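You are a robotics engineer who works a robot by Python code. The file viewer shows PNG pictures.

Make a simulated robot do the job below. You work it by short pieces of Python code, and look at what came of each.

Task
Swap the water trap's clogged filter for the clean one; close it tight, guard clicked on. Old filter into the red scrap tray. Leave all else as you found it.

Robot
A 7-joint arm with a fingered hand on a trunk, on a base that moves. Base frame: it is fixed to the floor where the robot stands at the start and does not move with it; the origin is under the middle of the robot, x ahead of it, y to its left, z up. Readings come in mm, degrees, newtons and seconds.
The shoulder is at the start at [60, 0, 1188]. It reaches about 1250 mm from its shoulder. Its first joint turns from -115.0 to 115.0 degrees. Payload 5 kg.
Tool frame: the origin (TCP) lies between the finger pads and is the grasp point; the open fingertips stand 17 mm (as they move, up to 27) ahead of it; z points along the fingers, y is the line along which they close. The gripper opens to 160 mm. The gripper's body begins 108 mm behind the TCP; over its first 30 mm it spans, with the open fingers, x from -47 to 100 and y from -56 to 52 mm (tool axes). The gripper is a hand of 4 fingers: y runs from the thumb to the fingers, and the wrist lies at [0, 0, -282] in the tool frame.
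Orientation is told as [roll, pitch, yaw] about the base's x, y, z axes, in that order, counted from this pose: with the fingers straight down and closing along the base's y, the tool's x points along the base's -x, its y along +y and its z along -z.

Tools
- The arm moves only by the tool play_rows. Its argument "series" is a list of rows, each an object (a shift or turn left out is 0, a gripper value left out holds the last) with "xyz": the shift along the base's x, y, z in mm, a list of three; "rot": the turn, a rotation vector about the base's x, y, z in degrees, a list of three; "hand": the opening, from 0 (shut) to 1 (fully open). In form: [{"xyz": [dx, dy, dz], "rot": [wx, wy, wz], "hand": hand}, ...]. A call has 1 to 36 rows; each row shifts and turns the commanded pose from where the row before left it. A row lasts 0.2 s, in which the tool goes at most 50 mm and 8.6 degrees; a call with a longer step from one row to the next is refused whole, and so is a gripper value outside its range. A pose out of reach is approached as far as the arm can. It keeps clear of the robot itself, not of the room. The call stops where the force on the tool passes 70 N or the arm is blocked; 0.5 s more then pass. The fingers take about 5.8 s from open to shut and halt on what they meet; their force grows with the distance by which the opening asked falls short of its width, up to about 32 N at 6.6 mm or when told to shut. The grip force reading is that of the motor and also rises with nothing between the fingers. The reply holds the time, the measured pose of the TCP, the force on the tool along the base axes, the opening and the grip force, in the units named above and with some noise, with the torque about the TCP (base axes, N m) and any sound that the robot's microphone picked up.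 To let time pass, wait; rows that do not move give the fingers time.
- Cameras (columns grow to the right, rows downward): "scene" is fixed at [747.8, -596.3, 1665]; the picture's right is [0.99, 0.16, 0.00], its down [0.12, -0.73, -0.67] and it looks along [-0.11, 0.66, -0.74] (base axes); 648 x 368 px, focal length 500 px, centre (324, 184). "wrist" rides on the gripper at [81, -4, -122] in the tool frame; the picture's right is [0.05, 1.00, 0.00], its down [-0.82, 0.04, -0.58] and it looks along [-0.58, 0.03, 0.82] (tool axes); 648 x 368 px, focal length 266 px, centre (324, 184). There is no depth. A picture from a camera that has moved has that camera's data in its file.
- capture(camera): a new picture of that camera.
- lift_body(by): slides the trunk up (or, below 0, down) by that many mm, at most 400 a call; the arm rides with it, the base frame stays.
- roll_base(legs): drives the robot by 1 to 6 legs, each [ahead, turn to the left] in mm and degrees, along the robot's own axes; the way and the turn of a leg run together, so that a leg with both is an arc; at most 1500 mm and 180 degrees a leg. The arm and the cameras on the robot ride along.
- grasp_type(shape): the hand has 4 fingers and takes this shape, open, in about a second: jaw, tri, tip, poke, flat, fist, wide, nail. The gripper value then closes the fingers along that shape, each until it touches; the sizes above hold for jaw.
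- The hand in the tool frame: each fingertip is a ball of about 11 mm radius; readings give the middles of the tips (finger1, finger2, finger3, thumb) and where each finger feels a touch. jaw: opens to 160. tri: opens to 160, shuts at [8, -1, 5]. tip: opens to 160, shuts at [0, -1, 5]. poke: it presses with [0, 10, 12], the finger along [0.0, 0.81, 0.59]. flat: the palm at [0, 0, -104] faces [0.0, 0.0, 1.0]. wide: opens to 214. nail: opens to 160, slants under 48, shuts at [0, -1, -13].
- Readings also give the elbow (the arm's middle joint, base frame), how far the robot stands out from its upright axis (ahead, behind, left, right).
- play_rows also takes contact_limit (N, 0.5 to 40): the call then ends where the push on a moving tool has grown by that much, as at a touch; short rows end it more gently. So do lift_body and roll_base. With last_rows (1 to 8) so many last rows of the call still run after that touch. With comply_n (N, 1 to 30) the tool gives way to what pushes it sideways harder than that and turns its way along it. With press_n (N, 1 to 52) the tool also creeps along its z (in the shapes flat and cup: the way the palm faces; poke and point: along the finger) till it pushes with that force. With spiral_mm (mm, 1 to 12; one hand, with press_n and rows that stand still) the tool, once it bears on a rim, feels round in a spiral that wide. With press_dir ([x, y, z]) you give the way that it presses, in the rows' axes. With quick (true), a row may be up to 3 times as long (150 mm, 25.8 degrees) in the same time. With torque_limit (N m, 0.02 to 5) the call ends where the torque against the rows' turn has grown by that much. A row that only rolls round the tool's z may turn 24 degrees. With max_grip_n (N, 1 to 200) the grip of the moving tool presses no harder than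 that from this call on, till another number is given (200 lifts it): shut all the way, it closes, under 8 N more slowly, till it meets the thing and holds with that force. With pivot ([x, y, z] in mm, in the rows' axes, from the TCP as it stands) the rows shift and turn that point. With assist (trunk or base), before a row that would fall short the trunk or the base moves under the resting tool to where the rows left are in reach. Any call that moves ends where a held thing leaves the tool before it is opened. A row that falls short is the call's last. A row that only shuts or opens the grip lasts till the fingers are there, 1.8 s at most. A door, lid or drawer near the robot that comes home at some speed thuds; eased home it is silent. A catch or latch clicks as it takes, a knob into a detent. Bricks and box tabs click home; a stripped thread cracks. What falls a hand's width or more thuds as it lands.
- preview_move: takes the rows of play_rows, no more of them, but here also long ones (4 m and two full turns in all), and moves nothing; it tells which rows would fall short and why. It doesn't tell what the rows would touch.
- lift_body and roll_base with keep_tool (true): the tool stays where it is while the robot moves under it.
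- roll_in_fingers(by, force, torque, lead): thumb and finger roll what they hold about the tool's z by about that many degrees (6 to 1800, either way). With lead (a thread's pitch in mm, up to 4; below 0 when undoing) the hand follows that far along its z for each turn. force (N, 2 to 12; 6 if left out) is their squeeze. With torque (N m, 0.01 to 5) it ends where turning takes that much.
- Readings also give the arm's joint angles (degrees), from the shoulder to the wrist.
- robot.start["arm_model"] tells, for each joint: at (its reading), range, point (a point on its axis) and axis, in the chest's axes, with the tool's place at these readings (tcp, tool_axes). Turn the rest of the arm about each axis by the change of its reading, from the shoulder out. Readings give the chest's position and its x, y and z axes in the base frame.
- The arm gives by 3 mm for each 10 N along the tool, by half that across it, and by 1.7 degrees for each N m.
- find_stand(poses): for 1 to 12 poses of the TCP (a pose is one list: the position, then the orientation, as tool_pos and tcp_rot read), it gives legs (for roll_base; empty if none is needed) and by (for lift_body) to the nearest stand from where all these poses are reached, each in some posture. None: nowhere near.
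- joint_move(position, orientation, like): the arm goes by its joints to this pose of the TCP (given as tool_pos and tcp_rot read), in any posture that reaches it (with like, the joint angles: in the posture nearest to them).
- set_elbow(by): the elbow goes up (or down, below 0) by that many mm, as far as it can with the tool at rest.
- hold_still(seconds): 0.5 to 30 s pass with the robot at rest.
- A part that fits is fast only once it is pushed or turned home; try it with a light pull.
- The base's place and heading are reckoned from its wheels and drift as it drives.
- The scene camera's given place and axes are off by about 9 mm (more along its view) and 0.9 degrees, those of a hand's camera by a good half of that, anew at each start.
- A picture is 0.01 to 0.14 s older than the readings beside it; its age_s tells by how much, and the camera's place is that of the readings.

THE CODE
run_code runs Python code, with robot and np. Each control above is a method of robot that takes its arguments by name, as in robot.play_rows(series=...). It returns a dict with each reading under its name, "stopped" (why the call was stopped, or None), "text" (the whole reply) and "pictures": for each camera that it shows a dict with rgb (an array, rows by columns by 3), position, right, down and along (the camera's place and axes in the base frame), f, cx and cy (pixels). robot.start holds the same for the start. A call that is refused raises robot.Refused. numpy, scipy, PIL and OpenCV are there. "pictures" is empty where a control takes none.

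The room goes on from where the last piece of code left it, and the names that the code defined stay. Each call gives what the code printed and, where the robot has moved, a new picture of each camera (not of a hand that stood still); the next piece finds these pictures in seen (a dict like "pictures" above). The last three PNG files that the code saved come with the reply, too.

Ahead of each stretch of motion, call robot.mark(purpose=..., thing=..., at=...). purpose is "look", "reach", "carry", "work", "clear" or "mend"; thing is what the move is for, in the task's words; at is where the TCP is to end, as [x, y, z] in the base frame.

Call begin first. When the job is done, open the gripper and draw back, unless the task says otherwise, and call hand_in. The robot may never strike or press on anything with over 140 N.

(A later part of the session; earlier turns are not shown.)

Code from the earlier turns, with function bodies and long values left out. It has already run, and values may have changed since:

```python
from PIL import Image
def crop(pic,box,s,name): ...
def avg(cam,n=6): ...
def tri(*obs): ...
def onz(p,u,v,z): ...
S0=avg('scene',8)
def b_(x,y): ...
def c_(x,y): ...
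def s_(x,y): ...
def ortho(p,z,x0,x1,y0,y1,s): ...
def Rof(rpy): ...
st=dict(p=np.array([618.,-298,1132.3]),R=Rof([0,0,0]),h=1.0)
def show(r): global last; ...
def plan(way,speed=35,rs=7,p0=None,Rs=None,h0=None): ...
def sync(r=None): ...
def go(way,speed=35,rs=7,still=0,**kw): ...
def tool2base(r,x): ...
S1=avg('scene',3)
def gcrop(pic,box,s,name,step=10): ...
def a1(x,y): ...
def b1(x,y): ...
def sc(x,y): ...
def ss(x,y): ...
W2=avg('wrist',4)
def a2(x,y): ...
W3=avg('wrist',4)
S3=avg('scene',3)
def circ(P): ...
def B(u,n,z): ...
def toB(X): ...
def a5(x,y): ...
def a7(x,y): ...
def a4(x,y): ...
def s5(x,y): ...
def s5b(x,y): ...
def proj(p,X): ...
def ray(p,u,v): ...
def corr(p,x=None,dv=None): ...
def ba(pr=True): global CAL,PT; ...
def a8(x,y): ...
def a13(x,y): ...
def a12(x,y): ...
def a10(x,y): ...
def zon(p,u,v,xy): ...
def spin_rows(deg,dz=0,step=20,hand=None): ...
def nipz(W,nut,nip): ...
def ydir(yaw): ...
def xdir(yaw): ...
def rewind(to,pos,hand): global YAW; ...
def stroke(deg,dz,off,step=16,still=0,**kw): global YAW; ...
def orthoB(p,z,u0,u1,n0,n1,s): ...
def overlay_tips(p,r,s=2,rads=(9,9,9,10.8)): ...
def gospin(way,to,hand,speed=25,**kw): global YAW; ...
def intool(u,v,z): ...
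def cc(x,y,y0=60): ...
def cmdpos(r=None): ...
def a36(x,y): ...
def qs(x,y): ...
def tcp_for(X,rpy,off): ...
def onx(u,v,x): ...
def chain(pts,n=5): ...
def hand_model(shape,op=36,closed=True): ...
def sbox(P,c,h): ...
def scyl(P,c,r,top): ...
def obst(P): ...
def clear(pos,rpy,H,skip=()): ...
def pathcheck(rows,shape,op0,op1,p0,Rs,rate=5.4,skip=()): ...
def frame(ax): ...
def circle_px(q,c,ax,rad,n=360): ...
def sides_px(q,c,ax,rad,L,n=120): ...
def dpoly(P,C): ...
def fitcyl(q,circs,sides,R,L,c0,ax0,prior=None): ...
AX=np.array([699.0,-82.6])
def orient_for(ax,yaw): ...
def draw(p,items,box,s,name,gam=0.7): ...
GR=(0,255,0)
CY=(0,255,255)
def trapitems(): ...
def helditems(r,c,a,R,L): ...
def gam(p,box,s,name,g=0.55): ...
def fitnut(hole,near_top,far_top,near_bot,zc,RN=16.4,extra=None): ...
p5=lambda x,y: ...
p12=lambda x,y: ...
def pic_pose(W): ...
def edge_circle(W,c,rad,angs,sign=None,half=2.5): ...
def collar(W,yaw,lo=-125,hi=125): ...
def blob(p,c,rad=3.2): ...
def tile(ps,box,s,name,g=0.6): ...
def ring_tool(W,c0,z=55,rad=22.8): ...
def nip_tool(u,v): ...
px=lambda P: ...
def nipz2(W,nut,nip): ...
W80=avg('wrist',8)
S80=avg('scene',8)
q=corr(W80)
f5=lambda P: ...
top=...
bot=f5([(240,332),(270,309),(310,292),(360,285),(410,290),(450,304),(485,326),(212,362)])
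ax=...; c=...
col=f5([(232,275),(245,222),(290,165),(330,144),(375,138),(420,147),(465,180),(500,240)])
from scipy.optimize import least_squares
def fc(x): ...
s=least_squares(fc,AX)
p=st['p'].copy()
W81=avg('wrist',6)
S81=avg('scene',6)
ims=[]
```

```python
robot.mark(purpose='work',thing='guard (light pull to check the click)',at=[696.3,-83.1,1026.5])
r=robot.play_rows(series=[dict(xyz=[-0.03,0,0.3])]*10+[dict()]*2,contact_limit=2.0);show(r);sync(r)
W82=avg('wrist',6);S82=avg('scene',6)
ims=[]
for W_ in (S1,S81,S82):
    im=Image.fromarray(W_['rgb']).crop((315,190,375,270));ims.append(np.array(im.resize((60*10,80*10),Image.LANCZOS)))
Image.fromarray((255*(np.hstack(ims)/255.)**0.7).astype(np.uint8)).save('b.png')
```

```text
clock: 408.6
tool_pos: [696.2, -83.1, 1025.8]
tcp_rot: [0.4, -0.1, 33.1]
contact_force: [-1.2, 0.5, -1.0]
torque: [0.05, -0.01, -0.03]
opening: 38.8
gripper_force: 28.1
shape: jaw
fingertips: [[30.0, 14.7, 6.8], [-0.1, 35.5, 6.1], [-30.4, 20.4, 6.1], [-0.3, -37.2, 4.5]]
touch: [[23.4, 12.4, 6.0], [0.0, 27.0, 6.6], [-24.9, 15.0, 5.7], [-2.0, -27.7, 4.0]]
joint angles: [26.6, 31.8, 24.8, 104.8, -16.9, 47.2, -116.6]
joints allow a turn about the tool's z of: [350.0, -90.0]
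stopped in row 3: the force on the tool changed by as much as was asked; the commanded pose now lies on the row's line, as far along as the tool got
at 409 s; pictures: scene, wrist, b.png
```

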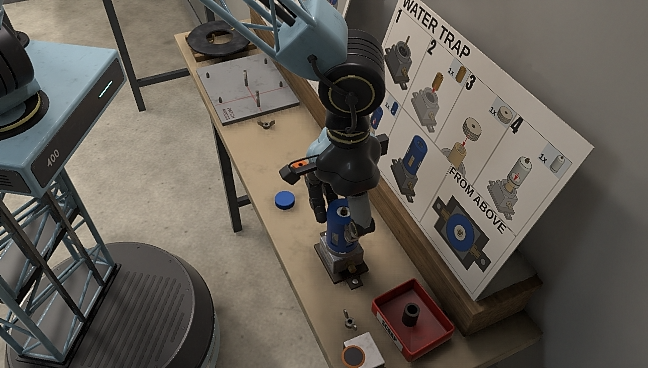

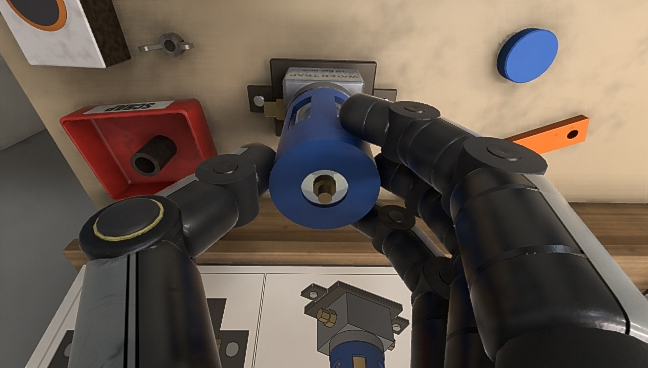

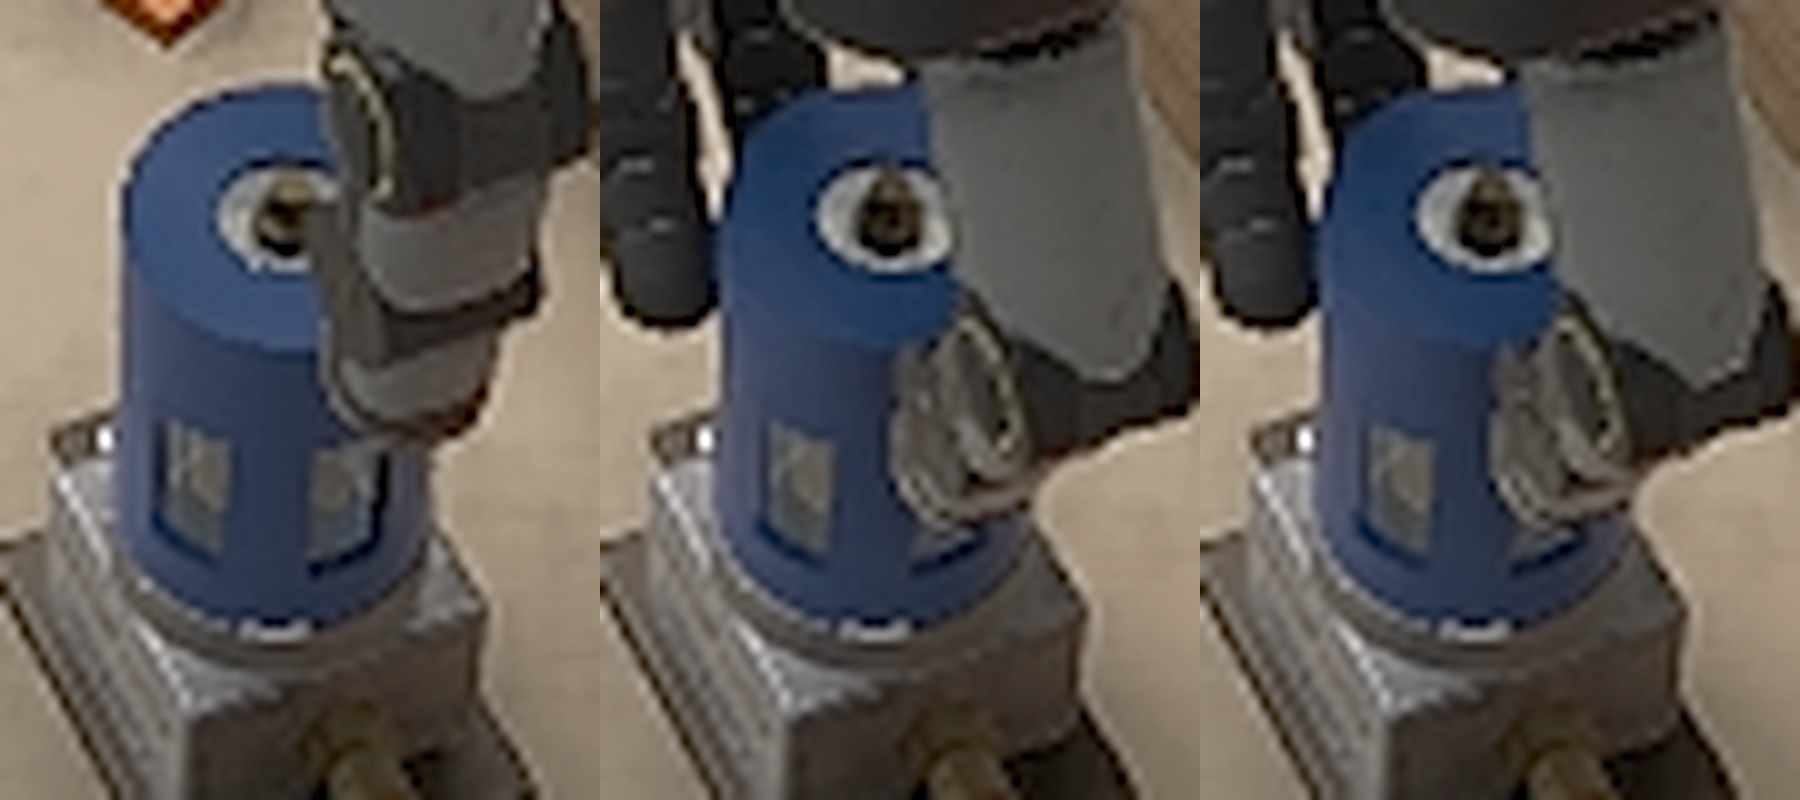

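```python
r=robot.play_rows(series=[dict(xyz=[0,0,0.25])]*3+[dict()]*3);show(r);sync(r)
```

```text
clock: 409.8
tool_pos: [696.3, -83.1, 1025.7]
tcp_rot: [0.4, -0.1, 33.1]
contact_force: [-2.4, -0.4, 0.5]
mean force: [-3.72, -0.59, 0.41]
torque: [0.03, 0.03, -0.01]
opening: 38.8
gripper_force: 27.6
shape: jaw
fingertips: [[30.0, 14.7, 6.8], [-0.1, 35.5, 6.1], [-30.4, 20.4, 6.1], [-0.3, -37.2, 4.5]]
touch: [[23.3, 12.8, 5.7], [0.6, 26.7, 6.3], [-24.6, 15.4, 6.5], [-2.4, -28.6, 4.2]]
joint angles: [26.5, 31.8, 24.7, 104.7, -16.9, 47.3, -116.5]
joints allow a turn about the tool's z of: [350.0, -90.0]
at 410 s; pictures: scene, wrist
```

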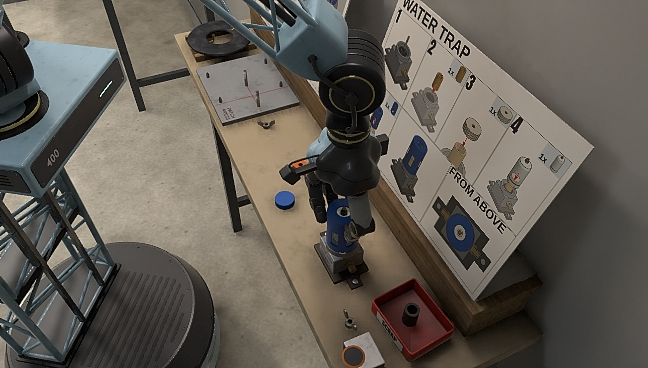

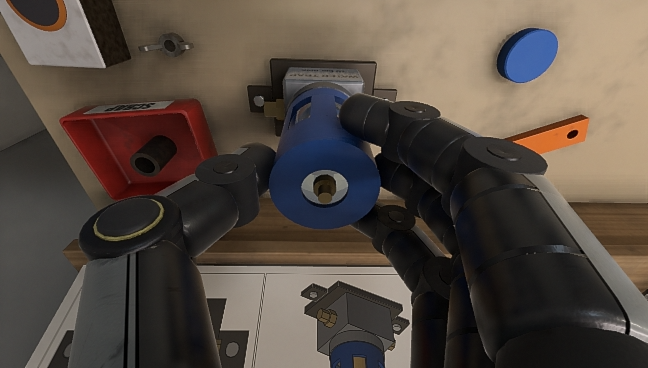

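```python
F=np.array([-3.72,-0.59,0.41])
for i in range(4):
    d=np.r_[np.clip(F[:2]*0.15,-0.6,0.6),0.8]
    r=robot.play_rows(series=[dict(xyz=(d/2).tolist())]*2+[dict()]*3)
    F=np.array(r.get('mean force',r.get('mean_force',r['contact_force'])))
    print(d.round(2),r['tool_pos'],F,[l for l in r['text'].split('\n') if l.startswith(('heard','stopped','mean'))])
    if F[2]<-2.2 or 'heard' in r['text'] or r['tool_pos'][2]>1027: break
last=r;sync(r)
S83=avg('scene',6);W83=avg('wrist',6)
ims=[]
for W_ in (S1,S81,S83):
    im=Image.fromarray(W_['rgb']).crop((315,190,375,270));ims.append(np.array(im.resize((60*10,80*10),Image.LANCZOS)))
Image.fromarray((255*(np.hstack(ims)/255.)**0.7).astype(np.uint8)).save('b.png')
```

```text
[-0.56 -0.09  0.8 ] [696.3, -83.1, 1025.7] [-3.2  -0.65  0.13] ['mean force: [-3.2, -0.65, 0.13]']
[-0.48 -0.1   0.8 ] [696.3, -83.1, 1025.9] [-1.1  -0.08 -4.99] ['mean force: [-1.1, -0.08, -4.99]']
at 412 s; pictures: scene, wrist, b.png
```

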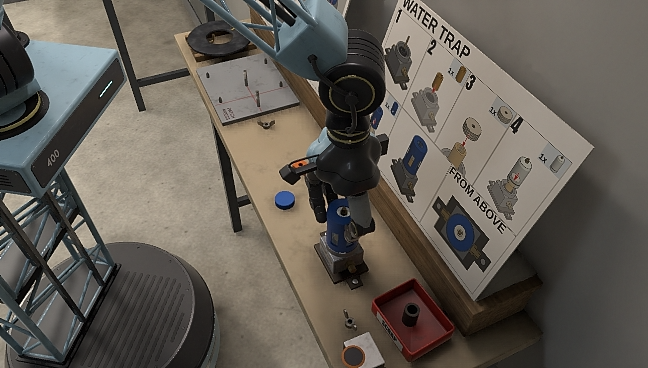

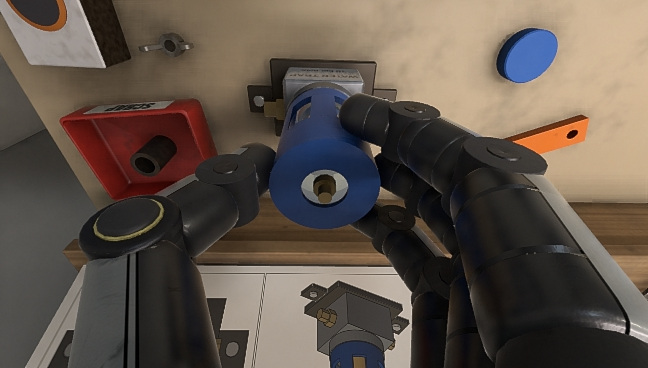

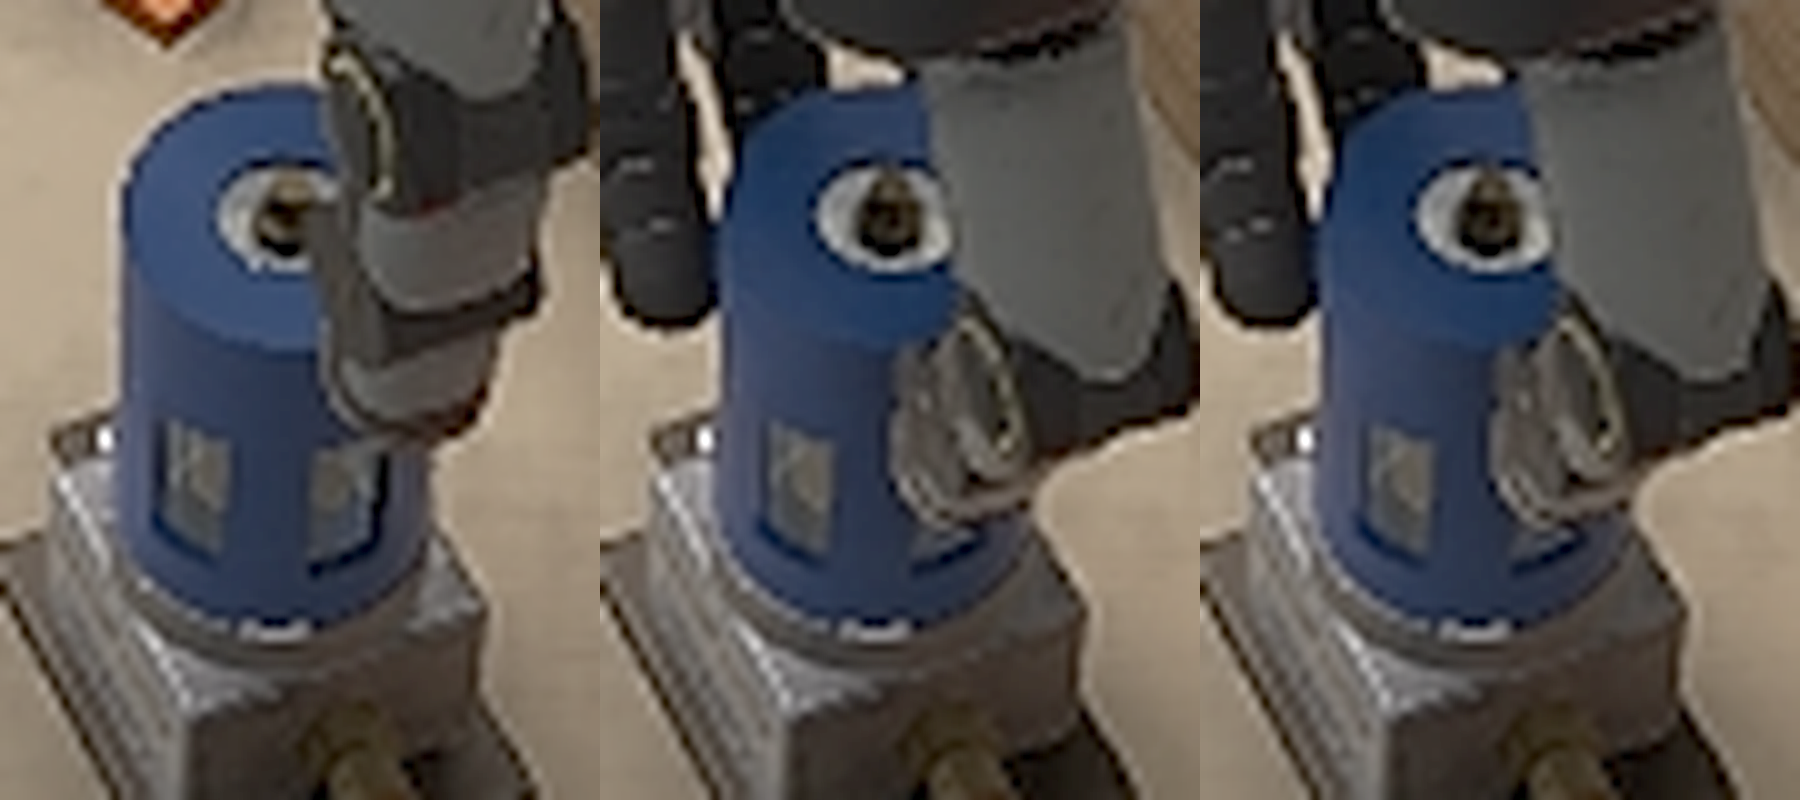

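```python
robot.mark(purpose='clear',thing='guard',at=[625,-130,1165])
r=robot.play_rows(series=[dict(xyz=[0,0,-0.5]),dict(xyz=[0,0,-0.4]),dict(hand=0.5)]);show(r);sync(r);st['h']=0.5
assert not r['stopped'] and not r.get('touch')
ft=np.array(r['fingertips']);print(np.linalg.norm(ft[:,:2]-[-1.9,-0.6],axis=1)-11-27.8)
assert (np.linalg.norm(ft[:,:2]-[-1.9,-0.6],axis=1)-11-27.8).min()>4
p=st['p'].copy()
r=go([([p[0],p[1],1085],None,0.52,20),([680,-95,1125],None,0.6),([625,-130,1165],None,0.7)],speed=30,still=1)
W84=avg('wrist',8);S84=avg('scene',8)
ims=[]
for W_ in (S0,S1,S84):
    im=Image.fromarray(W_['rgb']).crop((315,190,375,270));ims.append(np.array(im.resize((60*10,80*10),Image.LANCZOS)))
Image.fromarray((255*(np.hstack(ims)/255.)**0.7).astype(np.uint8)).save('b.png')
Image.fromarray(np.vstack([S0['rgb'],S84['rgb']])).resize((1296,1472),Image.LANCZOS).save('a.png')
```

```text
clock: 414.3
tool_pos: [697.1, -82.6, 1027.2]
tcp_rot: [0.3, -0.1, 33.1]
contact_force: [-0.3, 0.3, 0.4]
torque: [-0.04, -0.01, -0.03]
opening: 81.8
gripper_force: 0.1
shape: jaw
fingertips: [[30.4, 50.0, 5.7], [-0.3, 51.4, 5.8], [-29.6, 50.4, 5.5], [-0.6, -55.0, 4.5]]
joint angles: [26.6, 31.6, 24.8, 104.9, -16.9, 47.2, -116.5]
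joints allow a turn about the tool's z of: [350.0, -90.0]
[21.23040896 13.22460956 19.23697098 15.61553087]
clock: 416.7
tool_pos: [622.1, -130.0, 1166.7]
tcp_rot: [0.3, -0.2, 33.1]
contact_force: [0.2, -0.2, -0.8]
torque: [0.02, 0.01, -0.02]
opening: 109.7
gripper_force: 0.0
shape: jaw
fingertips: [[30.6, 65.5, 6.2], [0.2, 66.3, 7.0], [-29.4, 66.5, 5.8], [-0.7, -67.8, 3.5]]
joint angles: [36.8, 16.0, 28.0, 108.1, -8.4, 58.1, -128.5]
joints allow a turn about the tool's z of: [320.0, -90.0]
at 417 s; pictures: scene, wrist, b.png, a.png
```

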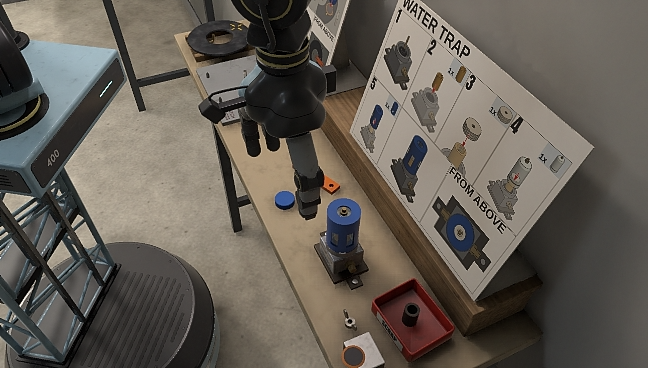

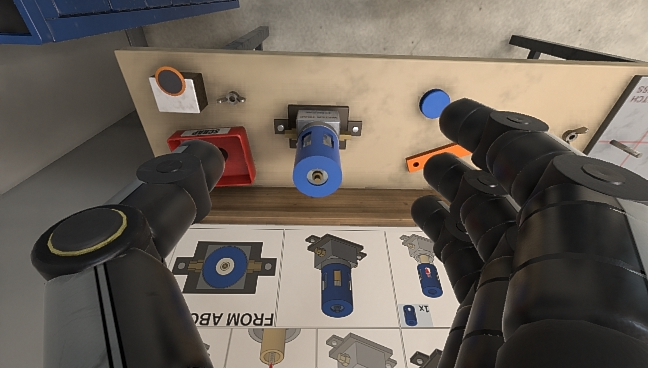

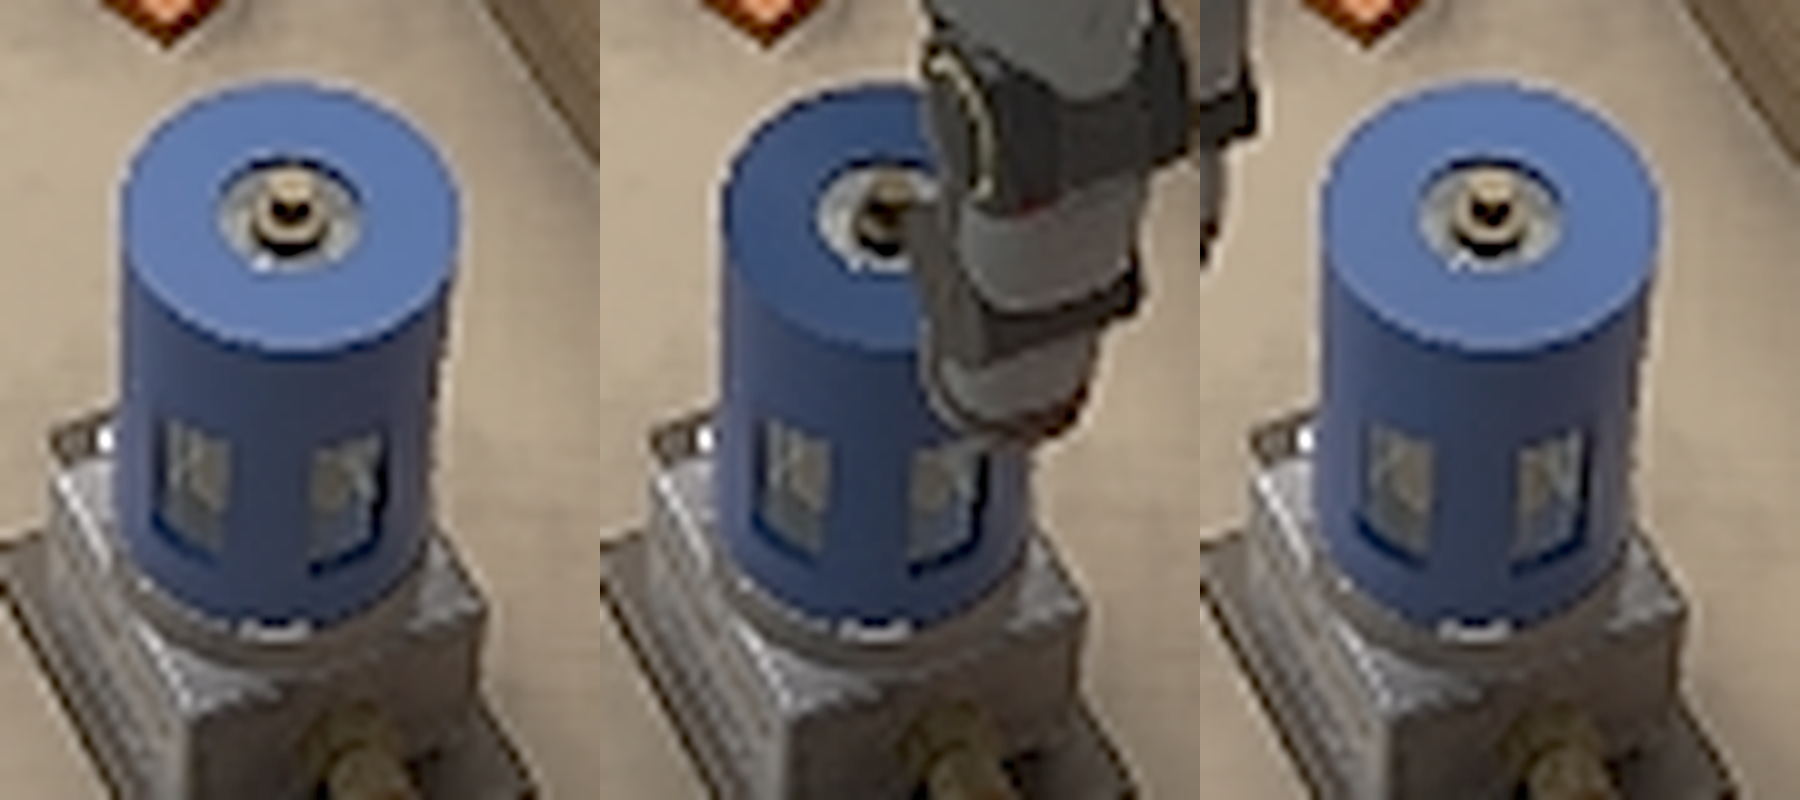

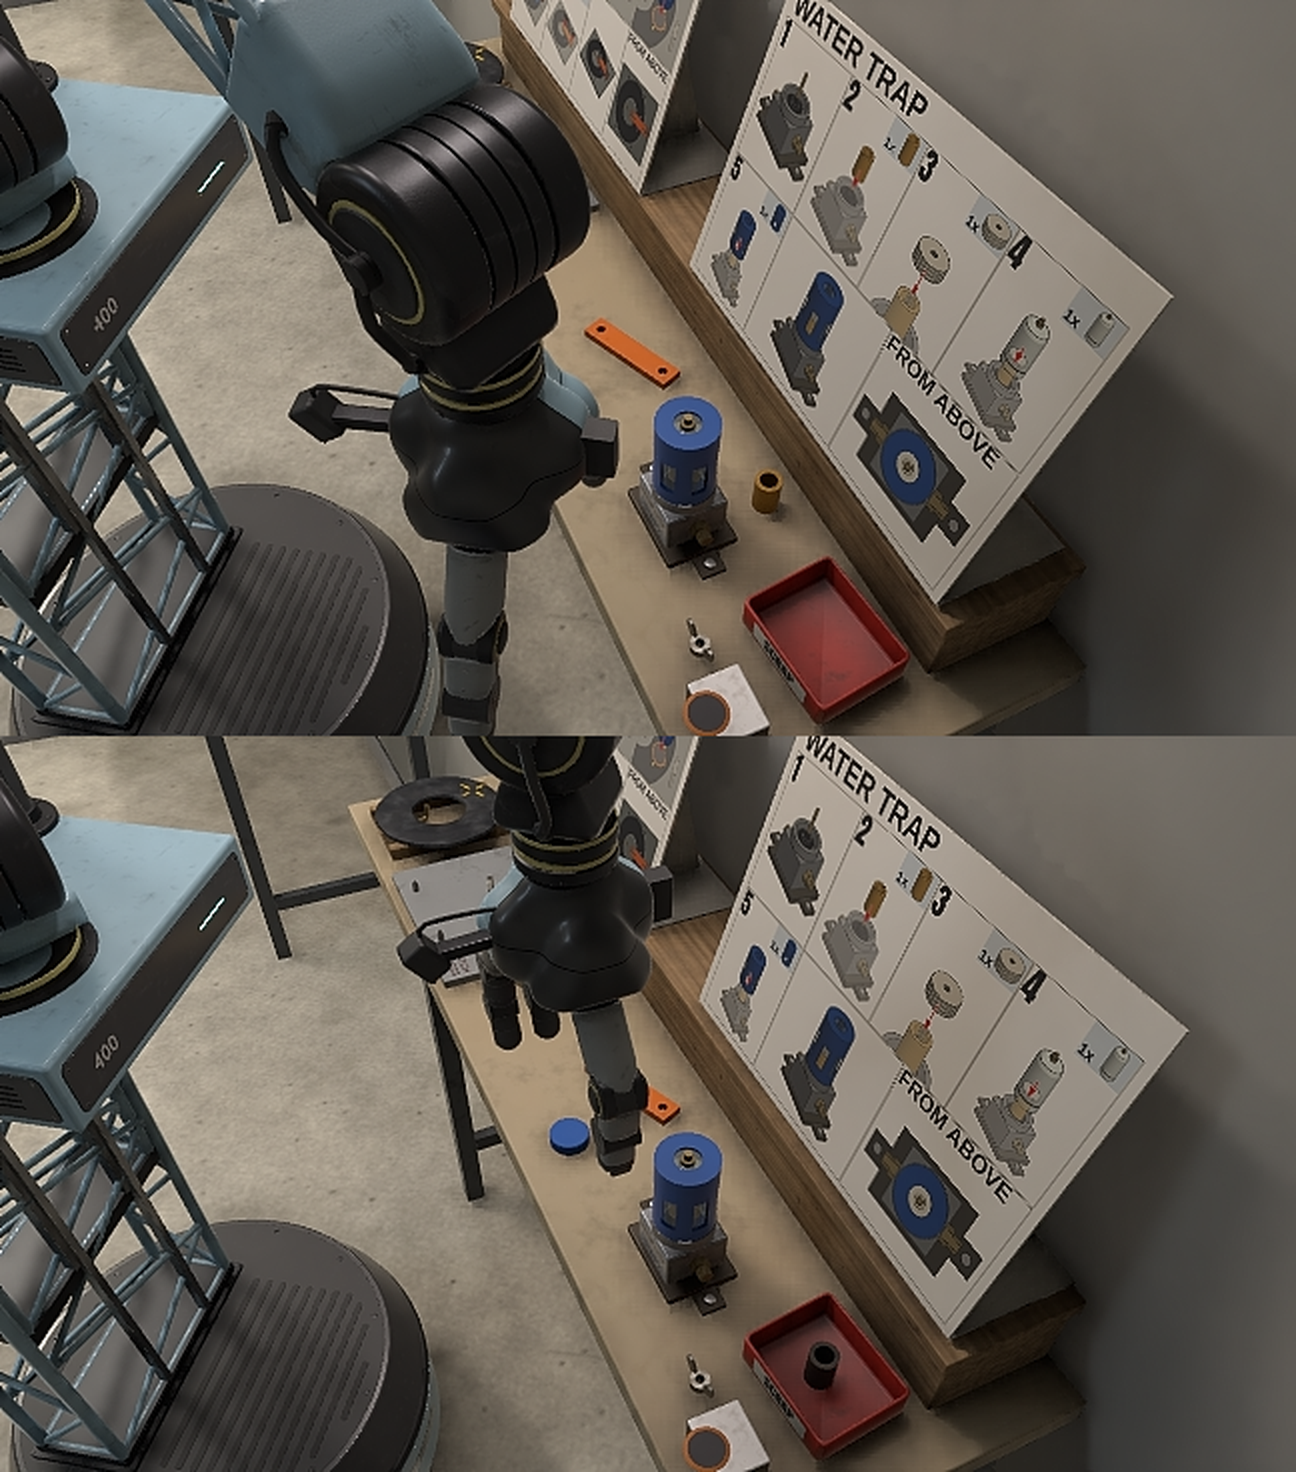

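Request:
hand_in()

```text
Handed in.
```

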